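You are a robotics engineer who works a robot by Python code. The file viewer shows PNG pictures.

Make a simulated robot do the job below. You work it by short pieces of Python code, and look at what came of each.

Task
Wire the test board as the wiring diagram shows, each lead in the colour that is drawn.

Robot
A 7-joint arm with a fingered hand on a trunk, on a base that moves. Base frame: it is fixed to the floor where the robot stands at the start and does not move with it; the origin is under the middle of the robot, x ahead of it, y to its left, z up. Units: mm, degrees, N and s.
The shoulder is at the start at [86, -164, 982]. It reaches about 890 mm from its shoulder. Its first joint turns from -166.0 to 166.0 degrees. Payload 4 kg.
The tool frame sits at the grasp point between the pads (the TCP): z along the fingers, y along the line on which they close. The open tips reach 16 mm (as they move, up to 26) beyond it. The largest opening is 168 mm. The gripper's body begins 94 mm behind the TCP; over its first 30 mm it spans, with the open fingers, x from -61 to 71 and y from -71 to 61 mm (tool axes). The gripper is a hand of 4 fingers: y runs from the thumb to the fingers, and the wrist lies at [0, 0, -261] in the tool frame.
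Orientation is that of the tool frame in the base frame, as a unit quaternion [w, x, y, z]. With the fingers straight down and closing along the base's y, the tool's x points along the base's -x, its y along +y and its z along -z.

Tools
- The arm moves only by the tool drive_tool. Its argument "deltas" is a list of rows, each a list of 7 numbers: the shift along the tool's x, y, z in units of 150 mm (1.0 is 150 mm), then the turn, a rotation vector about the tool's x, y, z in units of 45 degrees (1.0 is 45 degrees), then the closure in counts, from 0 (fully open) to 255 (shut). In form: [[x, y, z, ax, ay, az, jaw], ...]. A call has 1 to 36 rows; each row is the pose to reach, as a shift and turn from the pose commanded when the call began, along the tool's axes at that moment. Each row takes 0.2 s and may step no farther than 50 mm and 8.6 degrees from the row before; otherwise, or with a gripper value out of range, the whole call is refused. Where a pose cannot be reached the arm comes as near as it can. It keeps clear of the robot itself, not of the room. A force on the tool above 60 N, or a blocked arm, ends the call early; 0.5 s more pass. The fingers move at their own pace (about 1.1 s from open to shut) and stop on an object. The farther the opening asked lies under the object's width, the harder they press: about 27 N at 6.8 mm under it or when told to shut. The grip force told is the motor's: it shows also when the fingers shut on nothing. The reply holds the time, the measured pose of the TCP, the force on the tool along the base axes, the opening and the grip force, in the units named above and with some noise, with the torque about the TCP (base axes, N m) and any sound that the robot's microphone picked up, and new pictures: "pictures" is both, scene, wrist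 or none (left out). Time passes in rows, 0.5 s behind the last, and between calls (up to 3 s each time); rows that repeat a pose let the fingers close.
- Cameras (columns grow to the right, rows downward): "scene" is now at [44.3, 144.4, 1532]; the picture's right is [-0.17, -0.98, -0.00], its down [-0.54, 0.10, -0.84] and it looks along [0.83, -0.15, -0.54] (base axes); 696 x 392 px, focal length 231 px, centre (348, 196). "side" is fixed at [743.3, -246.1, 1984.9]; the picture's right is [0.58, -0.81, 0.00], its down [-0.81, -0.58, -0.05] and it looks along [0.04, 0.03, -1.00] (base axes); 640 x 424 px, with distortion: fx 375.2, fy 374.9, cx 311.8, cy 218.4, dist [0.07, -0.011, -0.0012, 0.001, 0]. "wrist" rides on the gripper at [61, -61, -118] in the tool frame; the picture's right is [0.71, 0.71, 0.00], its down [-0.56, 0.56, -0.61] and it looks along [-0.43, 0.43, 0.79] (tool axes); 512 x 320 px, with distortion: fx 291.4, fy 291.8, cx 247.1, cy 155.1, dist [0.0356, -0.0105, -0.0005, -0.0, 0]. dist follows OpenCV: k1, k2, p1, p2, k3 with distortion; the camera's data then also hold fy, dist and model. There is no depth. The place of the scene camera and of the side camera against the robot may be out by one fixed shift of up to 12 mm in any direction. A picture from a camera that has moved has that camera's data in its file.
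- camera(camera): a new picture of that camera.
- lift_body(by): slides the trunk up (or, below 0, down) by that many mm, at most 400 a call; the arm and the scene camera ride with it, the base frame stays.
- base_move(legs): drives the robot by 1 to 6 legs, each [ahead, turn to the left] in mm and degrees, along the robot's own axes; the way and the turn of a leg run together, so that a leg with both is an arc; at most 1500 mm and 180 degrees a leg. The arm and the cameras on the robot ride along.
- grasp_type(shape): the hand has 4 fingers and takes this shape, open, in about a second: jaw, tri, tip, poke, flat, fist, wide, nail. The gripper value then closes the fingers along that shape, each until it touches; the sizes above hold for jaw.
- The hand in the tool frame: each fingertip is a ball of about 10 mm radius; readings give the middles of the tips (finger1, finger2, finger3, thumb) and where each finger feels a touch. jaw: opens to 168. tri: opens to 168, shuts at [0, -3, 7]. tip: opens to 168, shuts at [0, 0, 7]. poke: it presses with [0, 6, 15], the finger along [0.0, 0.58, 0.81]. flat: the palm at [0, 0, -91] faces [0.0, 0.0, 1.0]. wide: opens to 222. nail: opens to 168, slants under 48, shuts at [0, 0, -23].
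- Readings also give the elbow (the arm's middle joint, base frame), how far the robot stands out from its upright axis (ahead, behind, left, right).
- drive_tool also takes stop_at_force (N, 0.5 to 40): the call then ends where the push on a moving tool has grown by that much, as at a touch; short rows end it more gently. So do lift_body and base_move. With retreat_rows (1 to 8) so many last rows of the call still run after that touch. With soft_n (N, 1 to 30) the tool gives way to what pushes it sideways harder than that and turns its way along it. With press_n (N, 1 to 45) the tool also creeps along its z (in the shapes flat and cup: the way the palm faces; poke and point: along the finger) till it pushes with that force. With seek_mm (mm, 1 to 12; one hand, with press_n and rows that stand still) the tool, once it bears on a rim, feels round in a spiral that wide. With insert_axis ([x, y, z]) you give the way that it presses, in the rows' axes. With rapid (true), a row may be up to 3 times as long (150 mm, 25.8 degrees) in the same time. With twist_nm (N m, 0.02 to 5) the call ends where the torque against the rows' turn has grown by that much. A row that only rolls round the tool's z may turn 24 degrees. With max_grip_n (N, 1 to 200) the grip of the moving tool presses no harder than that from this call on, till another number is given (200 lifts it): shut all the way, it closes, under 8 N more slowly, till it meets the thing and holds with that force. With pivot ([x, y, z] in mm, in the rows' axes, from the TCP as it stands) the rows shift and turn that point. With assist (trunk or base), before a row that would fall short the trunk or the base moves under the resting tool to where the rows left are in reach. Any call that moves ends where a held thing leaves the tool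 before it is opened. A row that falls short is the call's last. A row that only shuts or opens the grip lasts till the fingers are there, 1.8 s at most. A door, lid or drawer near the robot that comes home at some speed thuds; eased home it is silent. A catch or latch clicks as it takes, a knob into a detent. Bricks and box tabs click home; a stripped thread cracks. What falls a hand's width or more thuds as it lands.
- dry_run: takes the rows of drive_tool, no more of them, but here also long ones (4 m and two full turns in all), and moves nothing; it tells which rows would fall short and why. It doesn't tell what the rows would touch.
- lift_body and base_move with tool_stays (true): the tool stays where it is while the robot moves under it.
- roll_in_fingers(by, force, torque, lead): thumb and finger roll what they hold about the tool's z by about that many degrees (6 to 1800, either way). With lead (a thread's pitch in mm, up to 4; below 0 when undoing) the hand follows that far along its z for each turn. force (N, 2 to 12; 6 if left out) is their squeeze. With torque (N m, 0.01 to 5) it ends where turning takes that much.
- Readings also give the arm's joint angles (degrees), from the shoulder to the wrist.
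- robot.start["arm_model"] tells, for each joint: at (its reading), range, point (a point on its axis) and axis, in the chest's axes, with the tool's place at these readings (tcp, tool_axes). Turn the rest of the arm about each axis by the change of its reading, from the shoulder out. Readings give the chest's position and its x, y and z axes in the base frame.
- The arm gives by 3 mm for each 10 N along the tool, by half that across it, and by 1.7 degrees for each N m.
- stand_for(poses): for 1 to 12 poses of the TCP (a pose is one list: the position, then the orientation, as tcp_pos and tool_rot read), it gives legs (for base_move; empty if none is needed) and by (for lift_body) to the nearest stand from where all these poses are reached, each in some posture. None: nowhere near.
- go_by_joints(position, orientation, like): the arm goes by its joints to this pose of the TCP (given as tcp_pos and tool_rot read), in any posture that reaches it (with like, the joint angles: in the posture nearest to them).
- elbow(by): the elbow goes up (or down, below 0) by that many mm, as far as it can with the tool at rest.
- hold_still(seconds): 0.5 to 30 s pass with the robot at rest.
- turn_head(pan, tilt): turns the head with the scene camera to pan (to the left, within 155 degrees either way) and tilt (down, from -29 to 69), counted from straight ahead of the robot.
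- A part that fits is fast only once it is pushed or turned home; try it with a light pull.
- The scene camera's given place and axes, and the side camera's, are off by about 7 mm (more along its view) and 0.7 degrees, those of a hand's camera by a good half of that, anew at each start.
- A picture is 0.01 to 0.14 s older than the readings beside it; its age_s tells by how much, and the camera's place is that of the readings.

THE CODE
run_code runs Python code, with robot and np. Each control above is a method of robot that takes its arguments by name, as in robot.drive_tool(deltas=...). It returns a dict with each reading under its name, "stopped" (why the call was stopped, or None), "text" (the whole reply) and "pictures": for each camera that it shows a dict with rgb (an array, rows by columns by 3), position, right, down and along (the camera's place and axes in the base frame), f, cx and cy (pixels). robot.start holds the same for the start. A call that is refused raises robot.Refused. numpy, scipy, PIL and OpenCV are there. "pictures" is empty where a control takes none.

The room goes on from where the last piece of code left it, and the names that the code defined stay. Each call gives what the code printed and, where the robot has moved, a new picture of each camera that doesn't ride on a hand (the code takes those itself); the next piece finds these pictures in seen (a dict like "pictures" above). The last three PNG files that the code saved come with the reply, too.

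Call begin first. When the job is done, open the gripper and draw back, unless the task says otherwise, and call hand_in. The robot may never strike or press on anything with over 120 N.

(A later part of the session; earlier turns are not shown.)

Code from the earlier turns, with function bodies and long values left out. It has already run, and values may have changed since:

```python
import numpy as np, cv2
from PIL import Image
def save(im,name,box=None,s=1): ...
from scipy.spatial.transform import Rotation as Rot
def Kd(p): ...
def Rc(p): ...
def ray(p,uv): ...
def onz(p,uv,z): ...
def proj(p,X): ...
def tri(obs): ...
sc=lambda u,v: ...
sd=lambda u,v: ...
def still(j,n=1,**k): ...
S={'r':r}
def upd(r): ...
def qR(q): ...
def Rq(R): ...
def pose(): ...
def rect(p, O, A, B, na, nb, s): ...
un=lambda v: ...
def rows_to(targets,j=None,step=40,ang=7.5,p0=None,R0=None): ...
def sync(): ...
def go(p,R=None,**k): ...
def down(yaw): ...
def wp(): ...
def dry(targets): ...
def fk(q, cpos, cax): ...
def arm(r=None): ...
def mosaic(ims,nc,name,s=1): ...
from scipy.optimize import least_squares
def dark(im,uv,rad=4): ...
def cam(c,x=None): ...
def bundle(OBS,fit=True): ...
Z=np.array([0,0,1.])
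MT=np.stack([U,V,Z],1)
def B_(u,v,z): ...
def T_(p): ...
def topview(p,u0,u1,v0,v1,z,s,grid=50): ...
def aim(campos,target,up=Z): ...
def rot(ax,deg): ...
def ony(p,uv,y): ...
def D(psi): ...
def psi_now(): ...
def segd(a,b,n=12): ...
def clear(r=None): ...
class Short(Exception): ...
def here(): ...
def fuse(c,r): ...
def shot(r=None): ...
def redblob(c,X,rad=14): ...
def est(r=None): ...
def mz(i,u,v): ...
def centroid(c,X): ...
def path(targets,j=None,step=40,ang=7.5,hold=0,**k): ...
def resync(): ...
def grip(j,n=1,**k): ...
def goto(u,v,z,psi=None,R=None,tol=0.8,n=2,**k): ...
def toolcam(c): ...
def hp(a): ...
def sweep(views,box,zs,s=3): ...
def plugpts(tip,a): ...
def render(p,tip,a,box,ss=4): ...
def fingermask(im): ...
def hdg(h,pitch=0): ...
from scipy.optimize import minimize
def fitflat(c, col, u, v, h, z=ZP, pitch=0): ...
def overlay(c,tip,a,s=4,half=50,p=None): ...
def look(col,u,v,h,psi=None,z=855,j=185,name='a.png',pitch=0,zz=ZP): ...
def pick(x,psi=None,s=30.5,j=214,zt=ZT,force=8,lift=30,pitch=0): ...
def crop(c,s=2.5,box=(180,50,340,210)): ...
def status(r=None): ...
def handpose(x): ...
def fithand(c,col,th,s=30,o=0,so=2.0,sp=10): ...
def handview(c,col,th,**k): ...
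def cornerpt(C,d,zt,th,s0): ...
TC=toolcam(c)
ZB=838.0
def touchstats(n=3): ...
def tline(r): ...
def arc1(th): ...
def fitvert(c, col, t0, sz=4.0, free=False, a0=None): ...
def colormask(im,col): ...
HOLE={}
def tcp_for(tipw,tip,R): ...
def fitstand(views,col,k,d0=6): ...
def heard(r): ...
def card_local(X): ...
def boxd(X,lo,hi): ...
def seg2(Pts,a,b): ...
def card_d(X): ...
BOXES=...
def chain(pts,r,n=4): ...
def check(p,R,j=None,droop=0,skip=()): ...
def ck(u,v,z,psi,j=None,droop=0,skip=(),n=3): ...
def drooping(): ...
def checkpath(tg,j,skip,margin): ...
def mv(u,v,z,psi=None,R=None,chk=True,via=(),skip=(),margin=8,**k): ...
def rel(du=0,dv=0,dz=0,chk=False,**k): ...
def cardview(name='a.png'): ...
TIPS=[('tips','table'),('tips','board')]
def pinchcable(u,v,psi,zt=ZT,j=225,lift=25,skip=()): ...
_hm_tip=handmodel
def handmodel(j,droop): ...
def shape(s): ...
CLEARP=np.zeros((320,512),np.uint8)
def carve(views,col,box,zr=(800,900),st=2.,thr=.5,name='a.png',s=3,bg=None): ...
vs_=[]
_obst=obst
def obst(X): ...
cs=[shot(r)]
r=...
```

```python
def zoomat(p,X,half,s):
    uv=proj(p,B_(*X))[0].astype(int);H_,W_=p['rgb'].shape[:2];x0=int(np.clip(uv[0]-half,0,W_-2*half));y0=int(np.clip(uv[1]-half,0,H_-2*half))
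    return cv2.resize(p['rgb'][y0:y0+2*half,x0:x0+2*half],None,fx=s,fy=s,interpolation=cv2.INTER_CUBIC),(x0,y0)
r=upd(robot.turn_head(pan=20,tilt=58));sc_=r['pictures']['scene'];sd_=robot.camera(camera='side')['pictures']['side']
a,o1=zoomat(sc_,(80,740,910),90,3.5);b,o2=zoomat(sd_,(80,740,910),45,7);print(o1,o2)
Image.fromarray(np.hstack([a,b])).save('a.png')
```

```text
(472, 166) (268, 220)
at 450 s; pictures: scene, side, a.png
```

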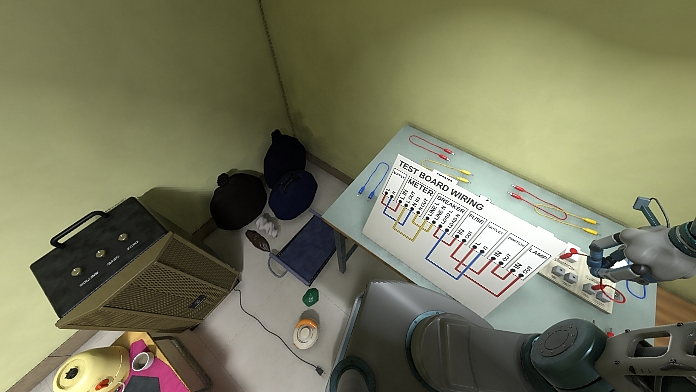

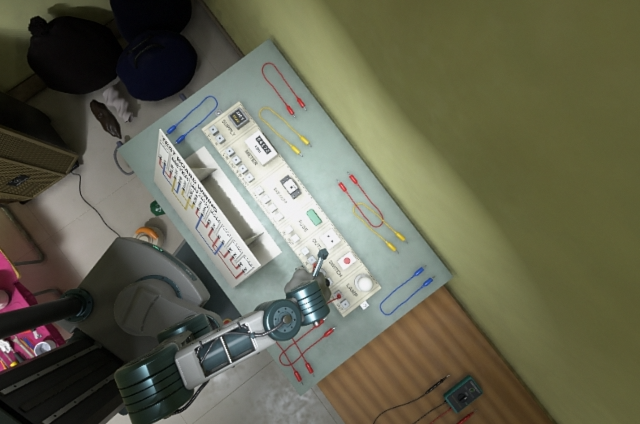

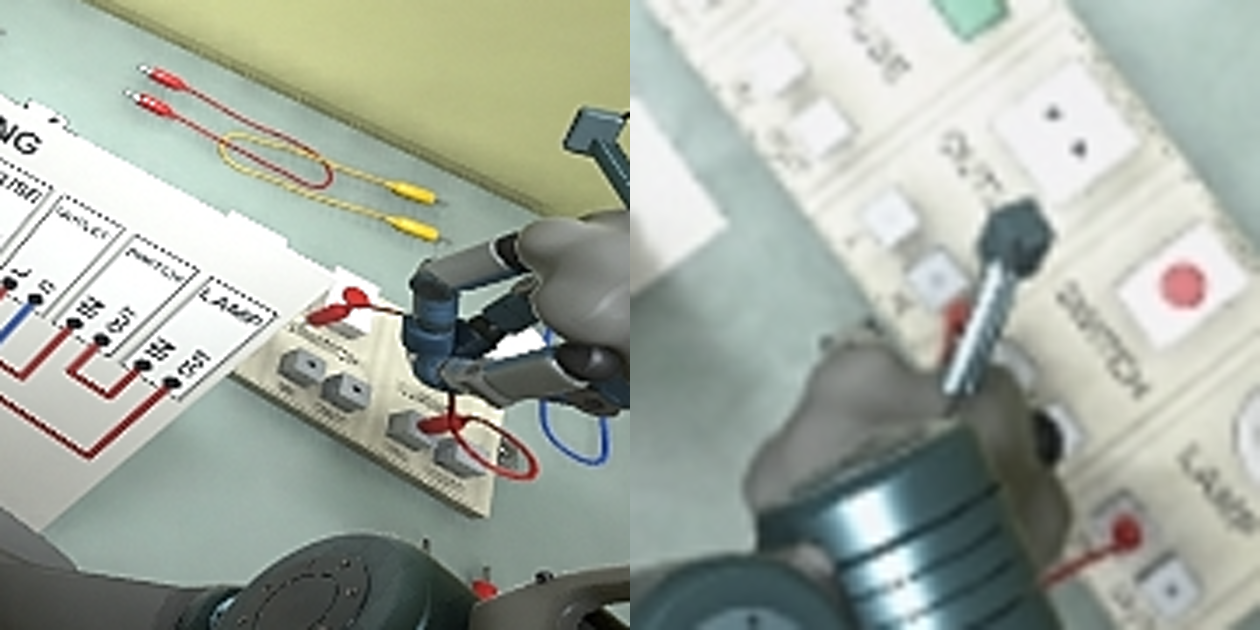

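```python
def calib_fixed(p,pts):
    # refine a fixed camera's turn so that known points fall on their pixels
    def f(x):
        q=dict(p);R=Rc(p)@Rot.from_rotvec(np.radians(x[:3])).as_matrix();q['right'],q['down'],q['along']=R.T;q['position']=p['position']+x[3:]
        return q,np.concatenate([proj(q,B_(*X))[0]-uv for X,uv in pts]+[x[:3]/.7*.4,x[3:]/7*.4])
    s=least_squares(lambda x:f(x)[1],np.zeros(6));print('fit',s.x,abs(s.fun).max());return f(s.x)[0]
zs=lambda u,v:(472+(u+.5)/3.5-.5,166+(v+.5)/3.5-.5)
zd=lambda u,v:(268+(u-630+.5)/7-.5,220+(v+.5)/7-.5)
sc2=calib_fixed(sc_,[(HOLE[15],zs(308,364)),(HOLE[16],zs(351,387))])
sd2=calib_fixed(sd_,[(HOLE[18],zd(1172,590)),(HOLE[14],zd(937,278)),((48.5,831,840.5),zd(1066,131))])
X,e=tri([(sc2,zs(329,313)),(sd2,zd(958,318))]);print(T_(X),e,est())
eh=hdg(122);ax=np.cross(eh,Z)
R_=rot(ax,16)@D(77);print(T_(R_@un([1,-1,0])).round(2).tolist())
r=mv(110,700,985,R=R_,ang=3,hold=3,pictures='wrist');c=shot(r)
sc3=robot.camera(camera='scene')['pictures']['scene'];a,o=zoomat(sc3,(80,740,910),90,3.5)
Image.fromarray(np.hstack([crop(c,3.5,(160,0,340,180)),a])).save('a.png')
```

```text
fit [ 0.  -0.2  0.1 -0.3  2.2  0.3] 0.27017968671964354
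fit [ 0.1  0.1 -0.4  1.  -0.2  1.6] 0.22138470838328575
[ 81.3 746.8 909.6] [0.2 0.2] [108.9 702.1 988. ]
[-0.51, 0.82, 0.28]
at 452 s; pictures: scene, side, a.png
```

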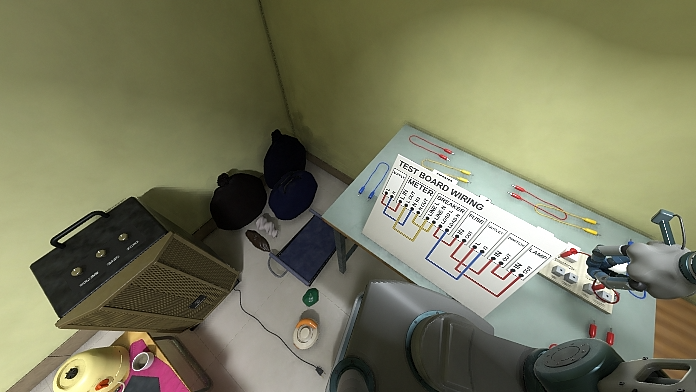

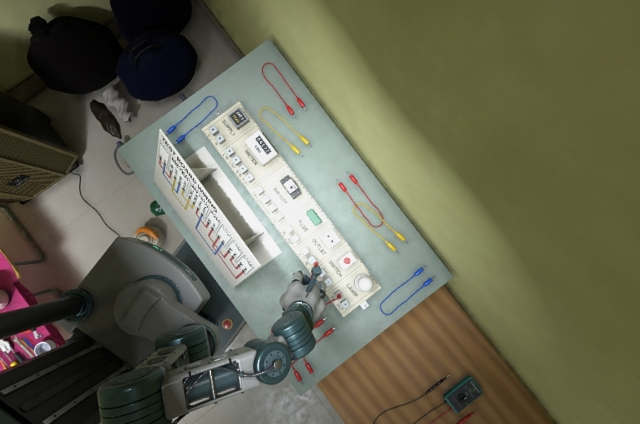

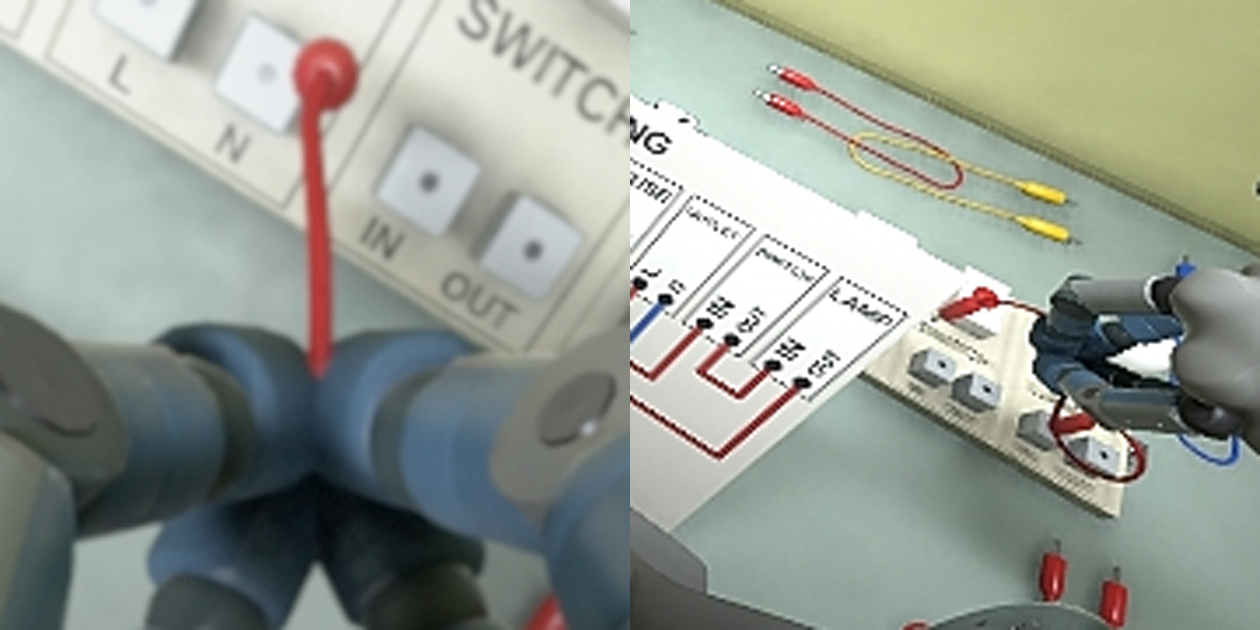

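```python
def fithang(c,col,t0,sz=5.,sa=8.):
    g=c['tR'].T@np.array([0,0,-1.]);b1=un(np.cross(g,[1,-1,0]));b2=np.cross(g,b1)
    uv=proj(TC,np.array(t0)-30*g)[0].astype(int);box=(max(0,uv[0]-45),max(0,uv[1]-45),min(512,uv[0]+45),min(320,max(uv[1],0)+45))
    M=colormask(c['rgb'],col)[box[1]:box[3],box[0]:box[2]]
    def ax_(x): return un(g+np.tan(np.radians(x[3]))*b1+np.tan(np.radians(x[4]))*b2)
    def f(x):
        a=ax_(x);m=render(TC,x[:3]+32*a,a,box);w=np.maximum(cv2.GaussianBlur(m,(0,0),3)*3,.25).clip(0,1)
        return ((M-m)**2).sum()/6+((x[:3]-m0)@g/sz)**2*.5+((x[3]/sa)**2+(x[4]/sa)**2)*.5
    m0=np.array(t0,float)-32*g;best=None
    for d in ([0,0,0],[7,0,0],[-7,0,0],[0,7,0],[0,-7,0]):
        x0=np.r_[m0+d,0,0]
        r=minimize(f,x0,method='Nelder-Mead',options=dict(initial_simplex=x0+np.vstack([np.zeros(5),np.diag([3,3,3,5,5])]),xatol=.15,fatol=.03))
        if best is None or r.fun<best.fun:best=r
    a=ax_(best.x);tip=best.x[:3]+32*a;aw=T_(c['tR']@a)
    print('tip tool',tip,'world',T_(c['tp']+c['tR']@tip),'lean deg (tip toward u,v)',np.degrees(np.arctan2(aw[:2],-aw[2])))
    return tip,a
o,v=ray(TC,(253,21));o2,v2=ray(c,(253,21));d=(912-32-o2[2])/v2[2];tip=o+v*d;print(T_(v2).round(3).tolist(),tip)
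tip,a=fithang(c,'red',tip,sz=8)
p=tcp_for(HOLE[16]+[0,0,14],tip,S['cR']);print(p)
mv(p[0],p[1],985,step=8);r=goto(*p,step=6,hold=4,pictures='wrist');c=shot(r)
tip,a=fithang(c,'red',tip)
def holemark(ov,c,k,tip,a,s,half):
    uv=proj(TC,tip-25*un(a))[0].astype(int);x0=int(np.clip(uv[0]-half,0,512-2*half));y0=int(np.clip(uv[1]-half,0,320-2*half))
    for kk in HOLE:
        q=((proj(c,B_(*HOLE[kk]))[0]-[x0,y0]+.5)*s-.5)
        if abs(q).max()<2000: cv2.drawMarker(ov,tuple(map(int,q)),(255,255,0) if kk==k else (255,0,255),cv2.MARKER_CROSS,9,1)
    return ov
Image.fromarray(holemark(overlay(c,tip,a,5,60,TC),c,16,tip,a,5,60)).save('a.png')
```

```text
[0.001, 0.038, -0.999] [ 23.2 -19.2 115.5]
tip tool [ 18.4 -17.4 116.2] world [ 80.2 748.1 878.1] lean deg (tip toward u,v) [ 1.  -4.1]
[179.6 699.9 956.7]
tip tool [ 17.5 -15.4 116.3] world [152.7 746.4 851.8] lean deg (tip toward u,v) [ 0.7 -2.9]
at 457 s; pictures: scene, side, a.png
```

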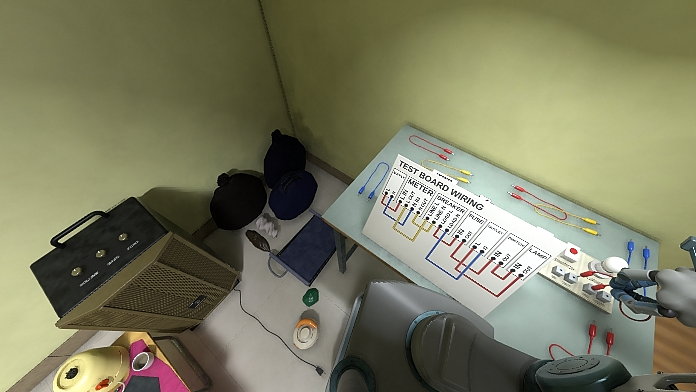

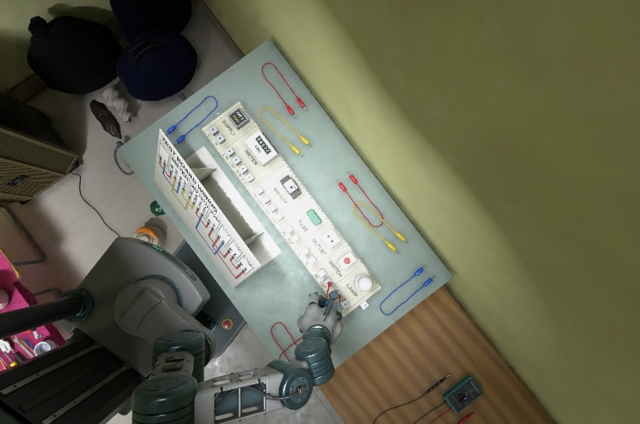

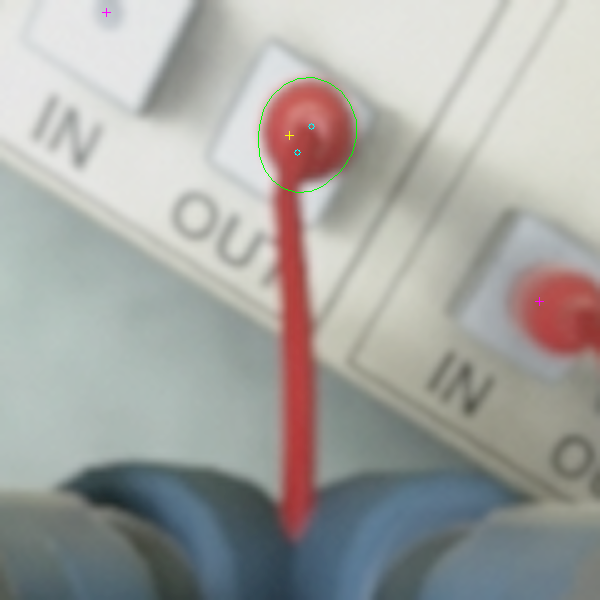

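```python
def redness(im,col):
    f=im.astype(np.float32);R,G,Bc=f[...,0],f[...,1],f[...,2]
    return {'red':R-G,'yellow':(R+G)/2-Bc,'blue':Bc-(R+G)/2}[col]
def blob(c,col,uv,k=11,half=32):
    x0,y0=max(0,int(uv[0])-half),max(0,int(uv[1])-half);Q=redness(c['rgb'],col)[y0:int(uv[1])+half,x0:int(uv[0])+half]
    lo,hi=np.percentile(Q,30),np.percentile(Q,97);Q=cv2.resize(Q,None,fx=4,fy=4,interpolation=cv2.INTER_CUBIC)
    m=(Q>(lo+.42*(hi-lo))).astype(np.uint8);m=cv2.morphologyEx(m,cv2.MORPH_CLOSE,cv2.getStructuringElement(cv2.MORPH_ELLIPSE,(13,13)))
    m=cv2.morphologyEx(m,cv2.MORPH_OPEN,cv2.getStructuringElement(cv2.MORPH_ELLIPSE,(4*k+1,4*k+1)))
    n,l,st,ce=cv2.connectedComponentsWithStats(m);ce=(ce+.5)/4-.5+[x0,y0]
    i=1+np.linalg.norm(ce[1:]-uv,axis=1).argmin();ys,xs=np.nonzero(l==i);w,v=np.linalg.eigh(np.cov(xs,ys))
    return ce[i],np.sqrt(w),v[:,1]
uv,dm,ax=blob(c,'red',proj(TC,tip-32*a)[0]);print(uv,dm,ax)
tw=T_(onz(c,uv,852));print(tw)
cs=[]
r=rel(du=HOLE[16][0]-tw[0],dv=HOLE[16][1]-tw[1],dz=-6,step=2,hold=3,pictures='wrist');c=shot(r)
uv,dm,ax=blob(c,'red',uv);tw=T_(onz(c,uv,846));print(uv,dm,tw,HOLE[16])
def hv(c,uv,s=4,half=45):
    x0=int(np.clip(uv[0]-half,0,512-2*half));y0=int(np.clip(uv[1]-half,0,320-2*half))
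    ov=cv2.resize(c['rgb'][y0:y0+2*half,x0:x0+2*half],None,fx=s,fy=s,interpolation=cv2.INTER_CUBIC)
    for kk in HOLE:
        q=((proj(c,B_(*HOLE[kk]))[0]-[x0,y0]+.5)*s-.5)
        if abs(q).max()<2000: cv2.drawMarker(ov,tuple(map(int,q)),(0,255,0),cv2.MARKER_CROSS,9,1)
    cv2.circle(ov,tuple(map(int,(np.array(uv)-[x0,y0]+.5)*s-.5)),3,(0,255,255),1)
    return ov
cs.append(hv(c,uv));uv0=uv
for i,dz in enumerate([-5,-4,-4,-4,-4]):
    d=HOLE[16]-tw if i==0 else np.zeros(3)
    r=rel(du=d[0],dv=d[1],dz=dz,step=1.5,hold=1,pictures='wrist');c=shot(r);uv,dm,ax=blob(c,'red',uv);print(est(),uv,dm,T_(onz(c,uv,872)));cs.append(hv(c,uv))
mosaic(cs,3,'a.png')
```

```text
[252.8  25.6] [18.5 20.5] [-0.2  1. ]
[152.1 749.8 852. ]
[253.7  26.4] [18.4 20.4] [151.2 747.4 846. ] [150.3 748.  838. ]
[177.1 698.8 946.2] [254.2  27.2] [18.4 20.4] [149.7 747.4 872. ]
[176.5 698.5 941.8] [254.7  21.8] [18.3 22.7] [148.4 750.  872. ]
[177.  699.1 938.9] [253.9  17.6] [18.6 24.1] [146.8 752.  872. ]
[177.5 698.5 933.7] [254.3  12.3] [19.2 27.6] [145.9 753.9 872. ]
[177.8 697.1 929.8] [255.5   9.9] [19.6 26. ] [146.3 753.8 872. ]
at 464 s; pictures: scene, side, a.png
```

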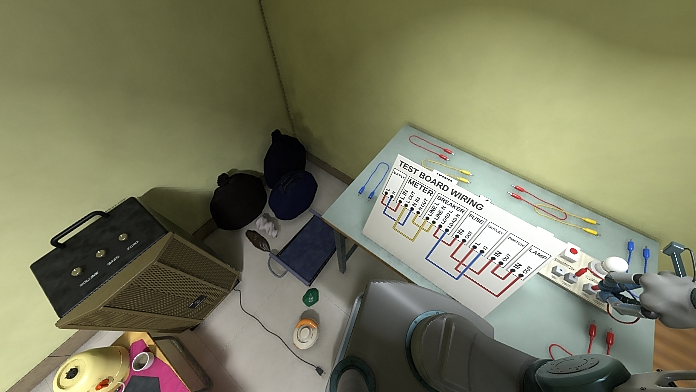

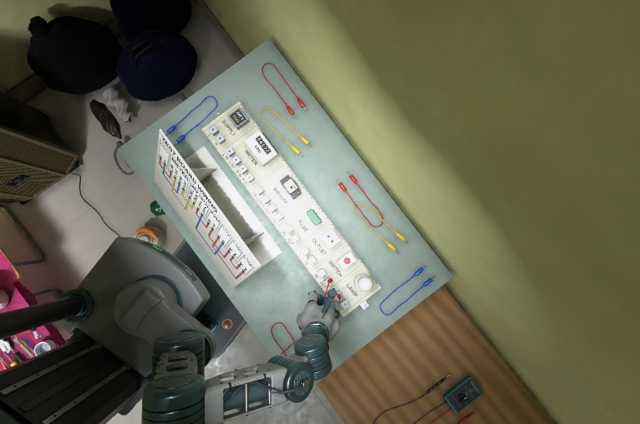

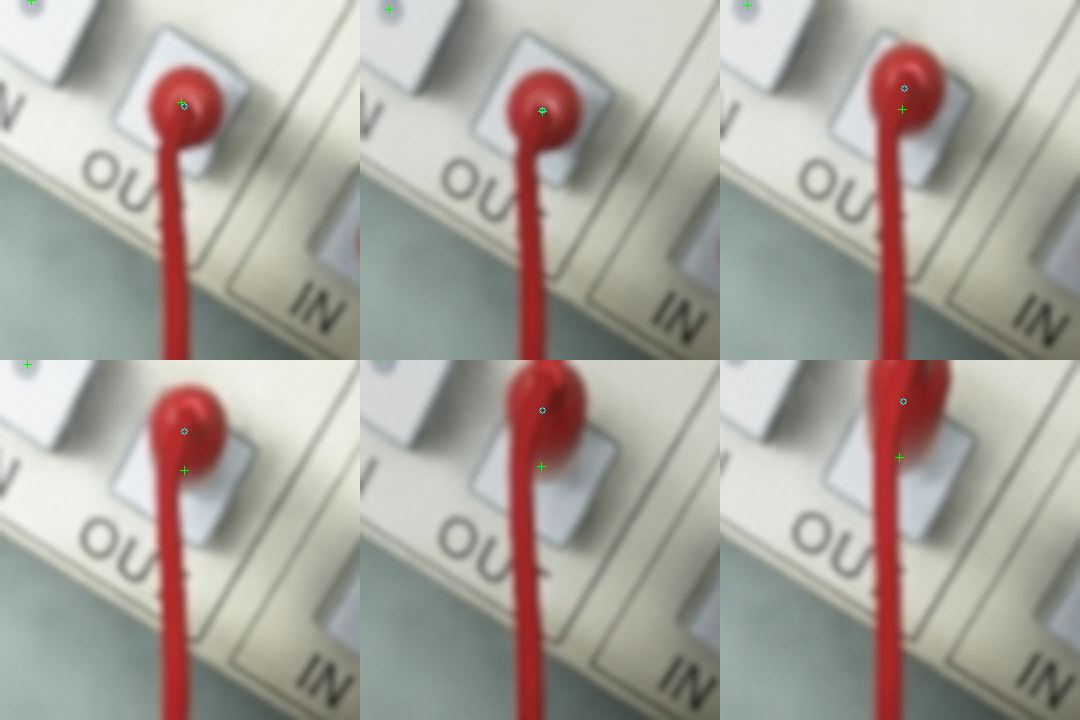

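```python
def softmask(c,col,box,ko=7):
    Q=redness(c['rgb'],col)[box[1]:box[3],box[0]:box[2]]
    lo,hi=np.percentile(Q,25),np.percentile(Q,98);M=np.clip((Q-lo)/(.8*(hi-lo)),0,1).astype(np.float32)
    return cv2.morphologyEx(cv2.morphologyEx(M,cv2.MORPH_CLOSE,np.ones((3,3),np.uint8)),cv2.MORPH_OPEN,cv2.getStructuringElement(cv2.MORPH_ELLIPSE,(ko+2,ko+2)))
def fitrest(c,col,k,lean0,ztip=ZB,fixz=True):
    h=HOLE[k];uv=proj(c,B_(*(h+[lean0[0]/2,lean0[1]/2,30])))[0].astype(int);box=(max(0,uv[0]-40),max(0,uv[1]-40),min(512,uv[0]+40),min(320,max(0,uv[1])+40))
    M=softmask(c,col,box);ke=cv2.getStructuringElement(cv2.MORPH_ELLIPSE,(9,9))
    def ps(x): return B_(h[0]+x[0],h[1]+x[1],ztip),un(B_(-x[2],-x[3],-57))
    def f(x): return ((M-cv2.morphologyEx(render(c,*ps(x),box),cv2.MORPH_OPEN,ke))**2).sum()
    x0=np.r_[0,0,lean0].astype(float)
    r=minimize(f,x0,method='Nelder-Mead',options=dict(initial_simplex=x0+np.vstack([np.zeros(4),np.diag([2,2,4,4])]),xatol=.05,fatol=.01))
    print('tip off hole',r.x[:2],'top lean',r.x[2:],'res',round(r.fun,1));return ps(r.x)
ovs=[];C_=[c]
for dz in (5,4):
    r=rel(dz=dz,step=1.5,hold=1,pictures='wrist');C_.append(shot(r))
for c,l in zip(C_,[(-9,15),(-7,11),(-4,7)]):
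    t,a_=fitrest(c,'red',16,l);ovs.append(overlay(c,t,a_,5,40))
mosaic(ovs,3,'a.png')
```

```text
tip off hole [-0.6 -0.3] top lean [-10.   19.3] res 35.1
tip off hole [ 2.9 -7.3] top lean [-23.3  42.1] res 57.8
tip off hole [-1.5  2.7] top lean [-1.1  0.7] res 16.5
at 469 s; pictures: scene, side, a.png
```

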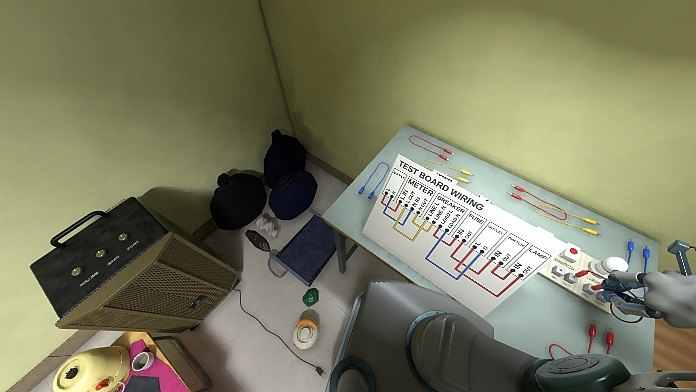

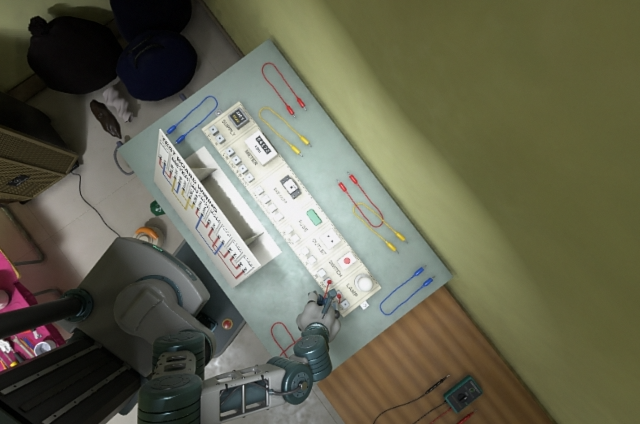

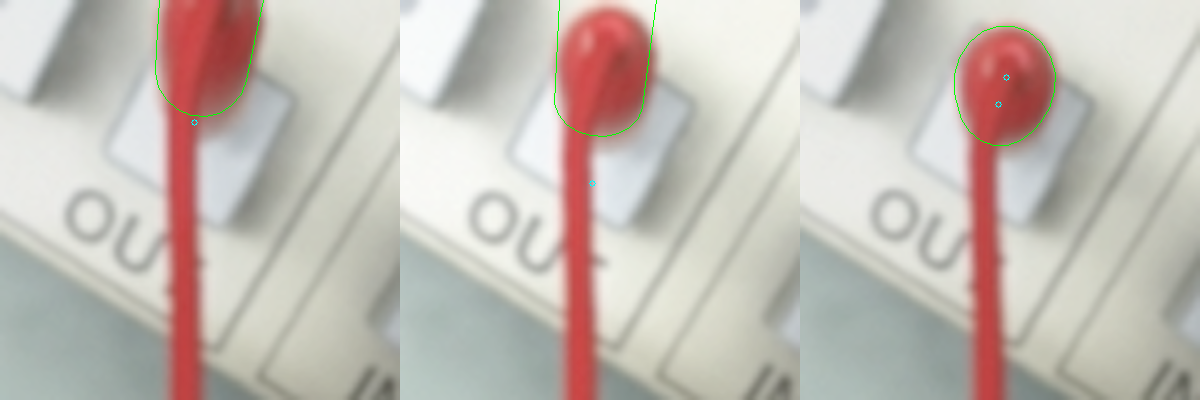

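```python
def centre(k,col,uv,off,z,n=3):
    # bring the hanging plug's ray onto hole+off at TCP height z
    for i in range(n):
        r=rel(dz=z-here()[2],step=2,hold=2,pictures='wrist') if i==0 else r
        c=shot(r);uv,dm,_=blob(c,col,uv);d=HOLE[k][:2]+off-T_(onz(c,uv,ZB+4))[:2]
        if np.linalg.norm(d)<.6 or i==n-1:break
        r=rel(du=d[0],dv=d[1],step=2,hold=2,pictures='wrist')
    return uv,off-d
resync();uv=np.array([254,27.]);e2=T_(eh)[:2];n2=np.array([-e2[1],e2[0]])
for off in [5*n2,0*e2,-2*e2,2*e2,2*n2,-2*n2]:
    uv,o=centre(16,'red',uv,off,951)
    out=[]
    for z in (946,943,940):
        r=rel(dz=z-here()[2],step=1.5,hold=1,pictures='wrist');c=shot(r);u2,dm,_=blob(c,'red',uv);out.append((round(est()[2],1),(u2-uv).round(1).tolist()))
    print('e,n',round(o@e2,1),round(o@n2,1),out)
    if np.linalg.norm(u2-uv)<2.5:break
Image.fromarray(hv(c,uv)).save('a.png')
```

```text
e,n -0.3 5.1 [(np.float64(946.5), [-0.2, -3.5]), (np.float64(943.6), [0.1, -7.3]), (np.float64(942.4), [0.3, -9.7])]
e,n 0.1 -0.1 [(np.float64(947.6), [1.2, -0.3]), (np.float64(945.2), [1.3, -2.0]), (np.float64(940.6), [1.1, -7.3])]
e,n -2.1 0.0 [(np.float64(947.0), [3.7, -2.0]), (np.float64(944.5), [4.5, -6.0]), (np.float64(940.5), [5.6, -10.2])]
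e,n 2.7 0.2 [(np.float64(945.6), [0.1, -4.7]), (np.float64(943.7), [0.7, -8.9]), (np.float64(940.2), [1.2, -11.7])]
e,n -0.4 2.5 [(np.float64(948.2), [0.5, -1.5]), (np.float64(944.0), [1.4, -7.2]), (np.float64(942.1), [1.6, -9.7])]
e,n 0.8 -3.0 [(np.float64(946.2), [-1.0, 0.2]), (np.float64(943.2), [-0.1, -4.2]), (np.float64(939.4), [1.3, -8.3])]
at 507 s; pictures: scene, side, a.png
```

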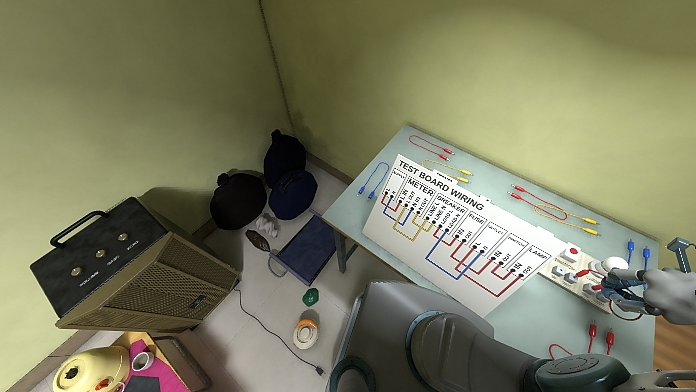

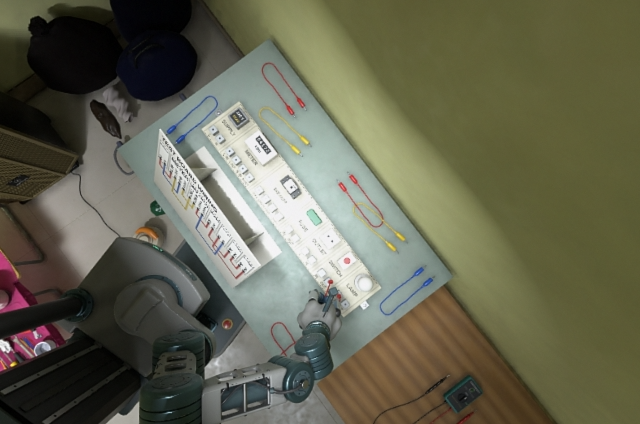

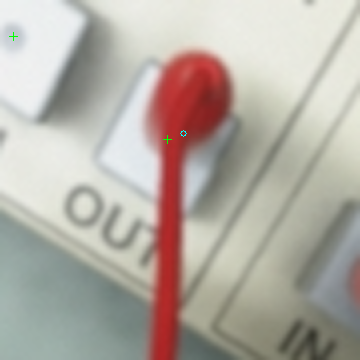

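```python
uv,o=centre(16,'red',uv,0.3*e2-1.5*n2,951);print(o@e2,o@n2)
r=rel(dz=-5,step=1.5,hold=1,pictures='wrist');cs=[];d=np.zeros(2)
for i in range(10):
    r=rel(du=d[0]-e2[0]*2,dv=d[1]-e2[1]*2,dz=-2,step=1.5,hold=1,pictures='wrist') if i else r
    c=shot(r);uv,dm,_=blob(c,'red',uv);err=T_(onz(c,uv,868))[:2]-HOLE[16][:2]
    print(est(),'err e,n',round(err@e2,1),round(err@n2,1),'size',dm);d=-1.0*err
    if i%2:cs.append(hv(c,uv,3))
    if np.linalg.norm(err)>9:break
mosaic(cs,5,'a.png')
```

```text
0.22246906741602576 -1.0118205557116122
[173.4 700.7 946.8] err e,n 0.2 -0.6 size [18.3 20. ]
[172.3 698.4 944.4] err e,n 1.6 0.6 size [18.3 20.9]
[175.5 695.5 942.9] err e,n 0.6 0.3 size [18.4 21.3]
[178.1 692.7 939.7] err e,n 0.1 -0.9 size [18.9 22.1]
[178.4 691.3 938.8] err e,n -0.0 -1.4 size [19.1 22.3]
[176.6 688.8 936.6] err e,n 0.4 -1.2 size [19.2 23.5]
[178.1 684.6 935.8] err e,n -1.6 -0.5 size [19.5 21.4]
[178.  685.3 933.6] err e,n -0.3 -0.1 size [17.4 21.1]
[179.1 683.  930.8] err e,n -2.1 0.4 size [13.4 20.2]
[179.3 683.5 929.3] err e,n -1.4 0.2 size [11.4 19.5]
at 520 s; pictures: scene, side, a.png
```

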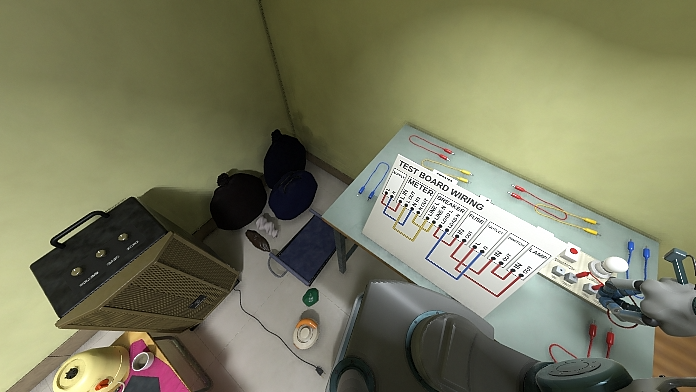

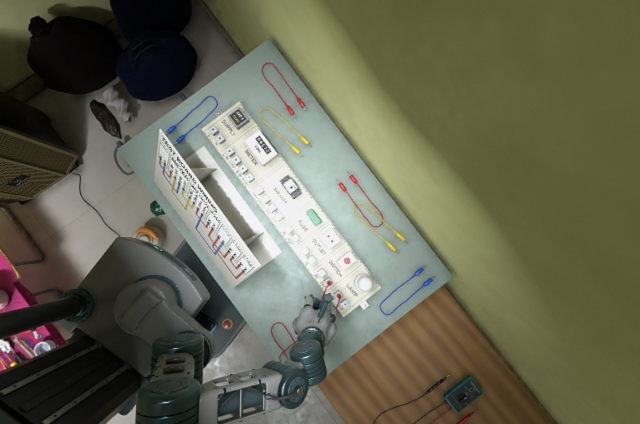

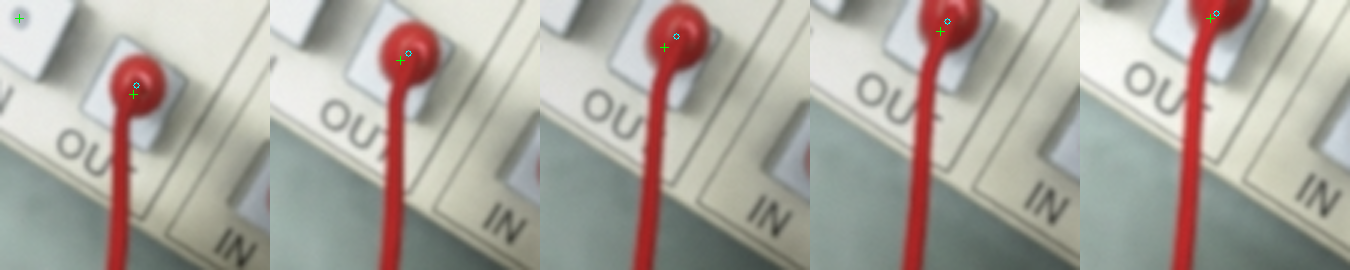

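```python
R_=rot(ax_ if False else np.cross(eh,Z),24)@D(77)
r=mv(*here(),R=R_,ang=2,hold=1,pictures='wrist');c=shot(r);uv=proj(c,B_(*(HOLE[16]+[0,0,30])))[0]
cs=[];p0=here().copy()
def lean(r,k,col):
    c=shot(r);uv,dm,_=blob(c,col,proj(c,B_(*(HOLE[k]+[0,0,30])))[0]);err=T_(onz(c,uv,868))[:2]-HOLE[k][:2];return c,uv,dm,err
for de,dn in [(0,0),(0,6),(0,-6),(6,0),(-6,0),(0,0)]:
    r=mv(*(p0+np.r_[de*e2+dn*n2,0]),chk=False,step=2,hold=1,pictures='wrist');c,uv,dm,err=lean(r,16,'red')
    print(de,dn,'err e,n',round(err@e2,1),round(err@n2,1),'size',dm);cs.append(hv(c,uv,2.5))
mosaic(cs,6,'a.png')
```

```text
0 0 err e,n 1.7 0.6 size [18.8 24.2]
0 6 err e,n 0.4 4.5 size [19.6 23. ]
0 -6 err e,n 1.6 -1.9 size [18.2 25.2]
6 0 err e,n 3.9 -3.7 size [18.2 28.7]
-6 0 err e,n -2.7 0.6 size [18.6 22.8]
0 0 err e,n 0.7 0.9 size [18.7 23.8]
at 529 s; pictures: scene, side, a.png
```

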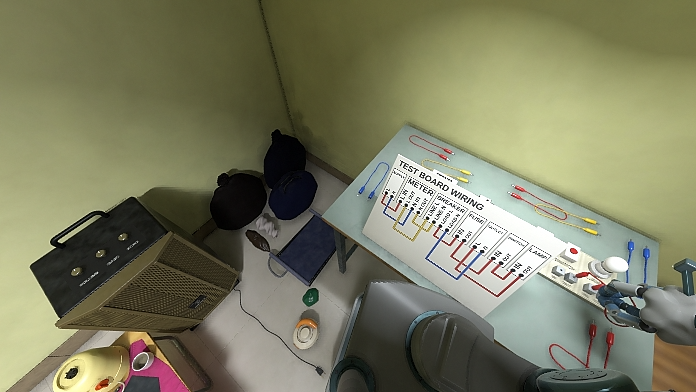

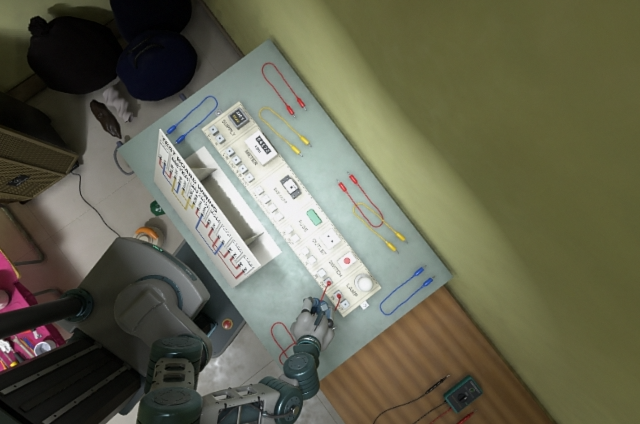

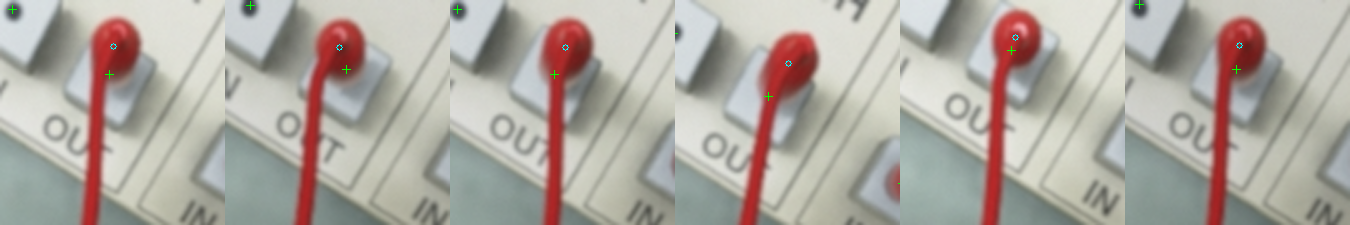

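```python
resync()
r=mv(176,697,962,R=rot(np.cross(eh,Z),12)@D(77),step=5,ang=3)
mv(135,640,965,90,step=10)
path([(B_(130,625,925),None),(B_(140,610,890),None),(B_(160,600,860),None),(B_(180,595,835),None)],step=6)
grip(190,3);rel(dz=60,step=15);resync();grip(0,4)
vs_=[]
for p in [(175,690,960,90),(175,700,950,160),(185,690,950,230)]:
    r=mv(*p,hold=1,pictures='wrist');vs_.append(shot(r))
Pn=carve(vs_,'red',(60,290,560,790))
```

```text
at 550 s; pictures: scene, side, a.png
```

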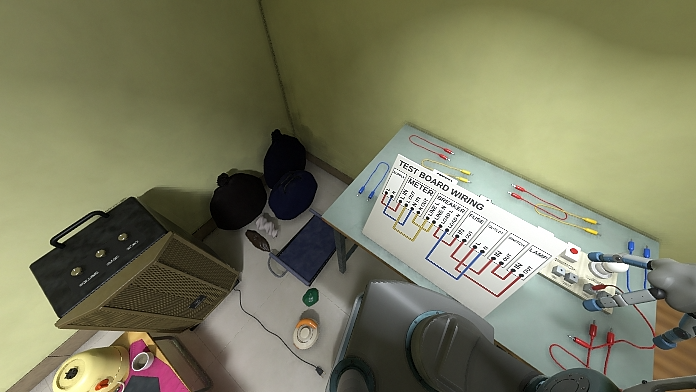

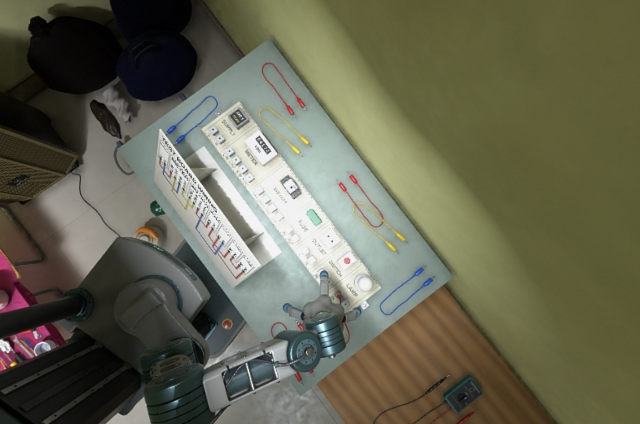

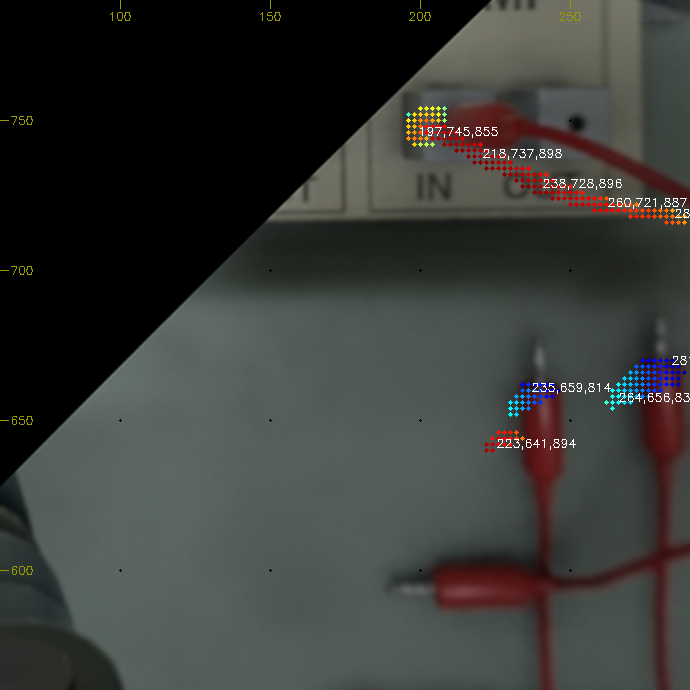

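```python
vs_=[]
for p in [(300,690,970,230),(290,690,965,150),(300,670,965,60)]:
    r=mv(*p,hold=1,pictures='wrist');vs_.append(shot(r))
Pn=carve(vs_,'red',(190,400,560,770),zr=(800,910),s=3.5)
```

```text
at 556 s; pictures: scene, side, a.png
```

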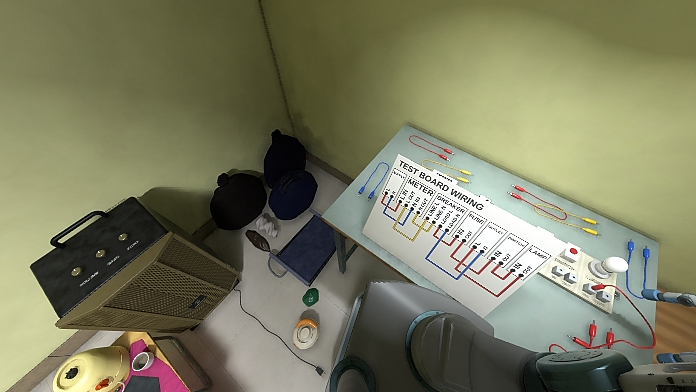

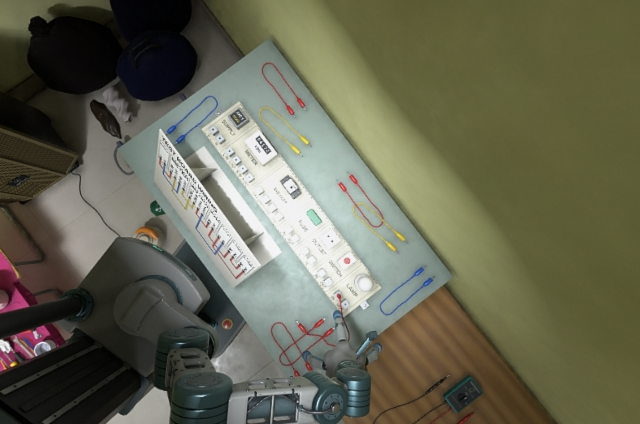

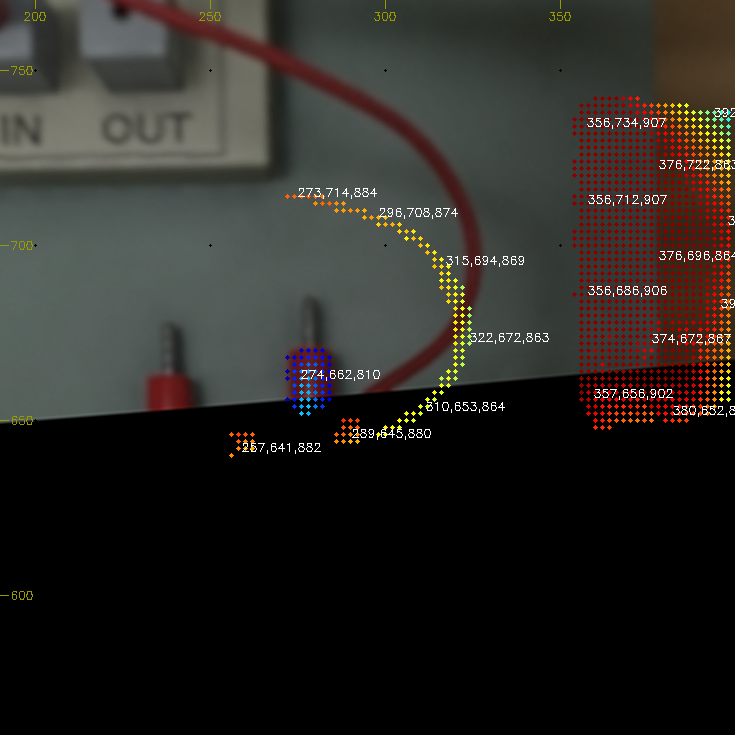

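```python
vs_=[]
for p in [(285,615,950,40),(280,615,950,125),(285,615,950,215),(280,620,950,290)]:
    r=mv(*p,hold=1,pictures='wrist');vs_.append(shot(r))
Pn=carve(vs_,'red',(190,350,560,700),zr=(800,890),s=4.5,st=1.5,thr=.4)
mosaic([c['rgb'][:220,90:420] for c in vs_],4,'b.png')
```

```text
at 566 s; pictures: scene, side, a.png, b.png
```

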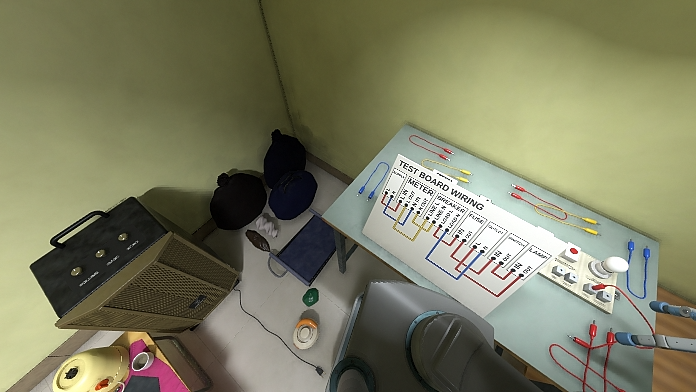

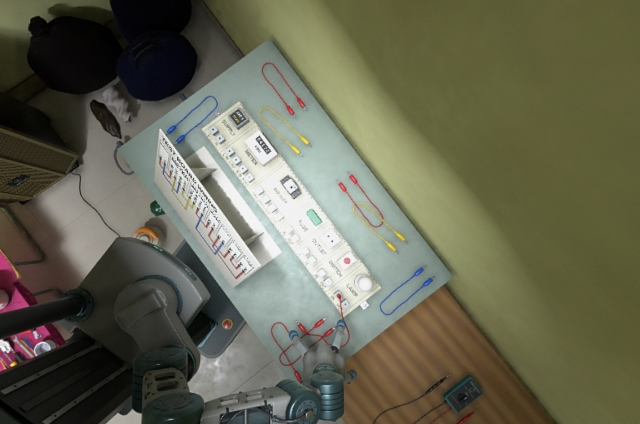

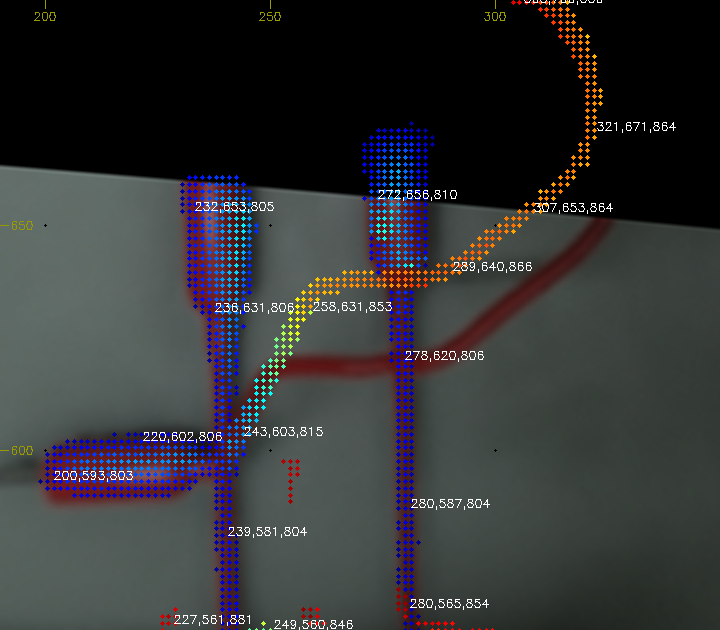

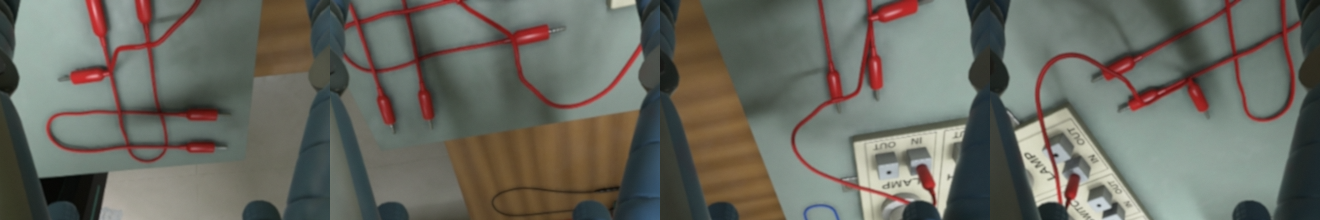

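```python
sel=Pn[(Pn[:,0]>238)&(Pn[:,0]<265)&(Pn[:,1]>598)&(Pn[:,1]<634)]
for z in range(815,856,5): print(z,sel[abs(sel[:,2]-z)<1.6].mean(0))
q=sel[abs(sel[:,2]-826)<2].mean(0)
grip(205,3);mv(q[0],q[1],900,197);goto(q[0],q[1],865,197,step=15)
r=goto(q[0],q[1],q[2]+6.5,197,step=6,pictures='wrist',stop_at_force=3);status();cs=[shot(r)]
r=grip(255,4,max_grip_n=200,pictures='wrist');status();cs.append(shot(r))
for dz in (25,25,25):
    r=rel(dz=dz,step=6,hold=1,pictures='wrist');cs.append(shot(r))
mosaic([crop(c,2,(140,10,360,200)) for c in cs],3,'a.png')
```

```text
815 [241.2 616.8 815. ]
820 [242.6 616.2 820.2]
825 [245.  613.2 824.7]
830 [248.2 612.7 830. ]
835 [250.4 617.  835.2]
840 [252.2 620.9 839.8]
845 [254.2 625.2 845. ]
850 [256.1 629.  850.3]
855 [257.2 630.8 854.7]
at [245.9 612.8 832.7] gap 32.6 grip 0.1 F [ 0.8  0.4 -0.9] tips [[26, 1, 7], [0, 26, 8], [-26, 0, 7], [0, -25, 7]] touch None 
at [246.  613.  833.1] gap 0.0 grip 20.7 F [ 0.1 -0.2  0.1] tips [[10, 0, 9], [0, 9, 10], [-9, 0, 10], [0, -10, 10]] touch None
at 583 s; pictures: scene, side, a.png
```

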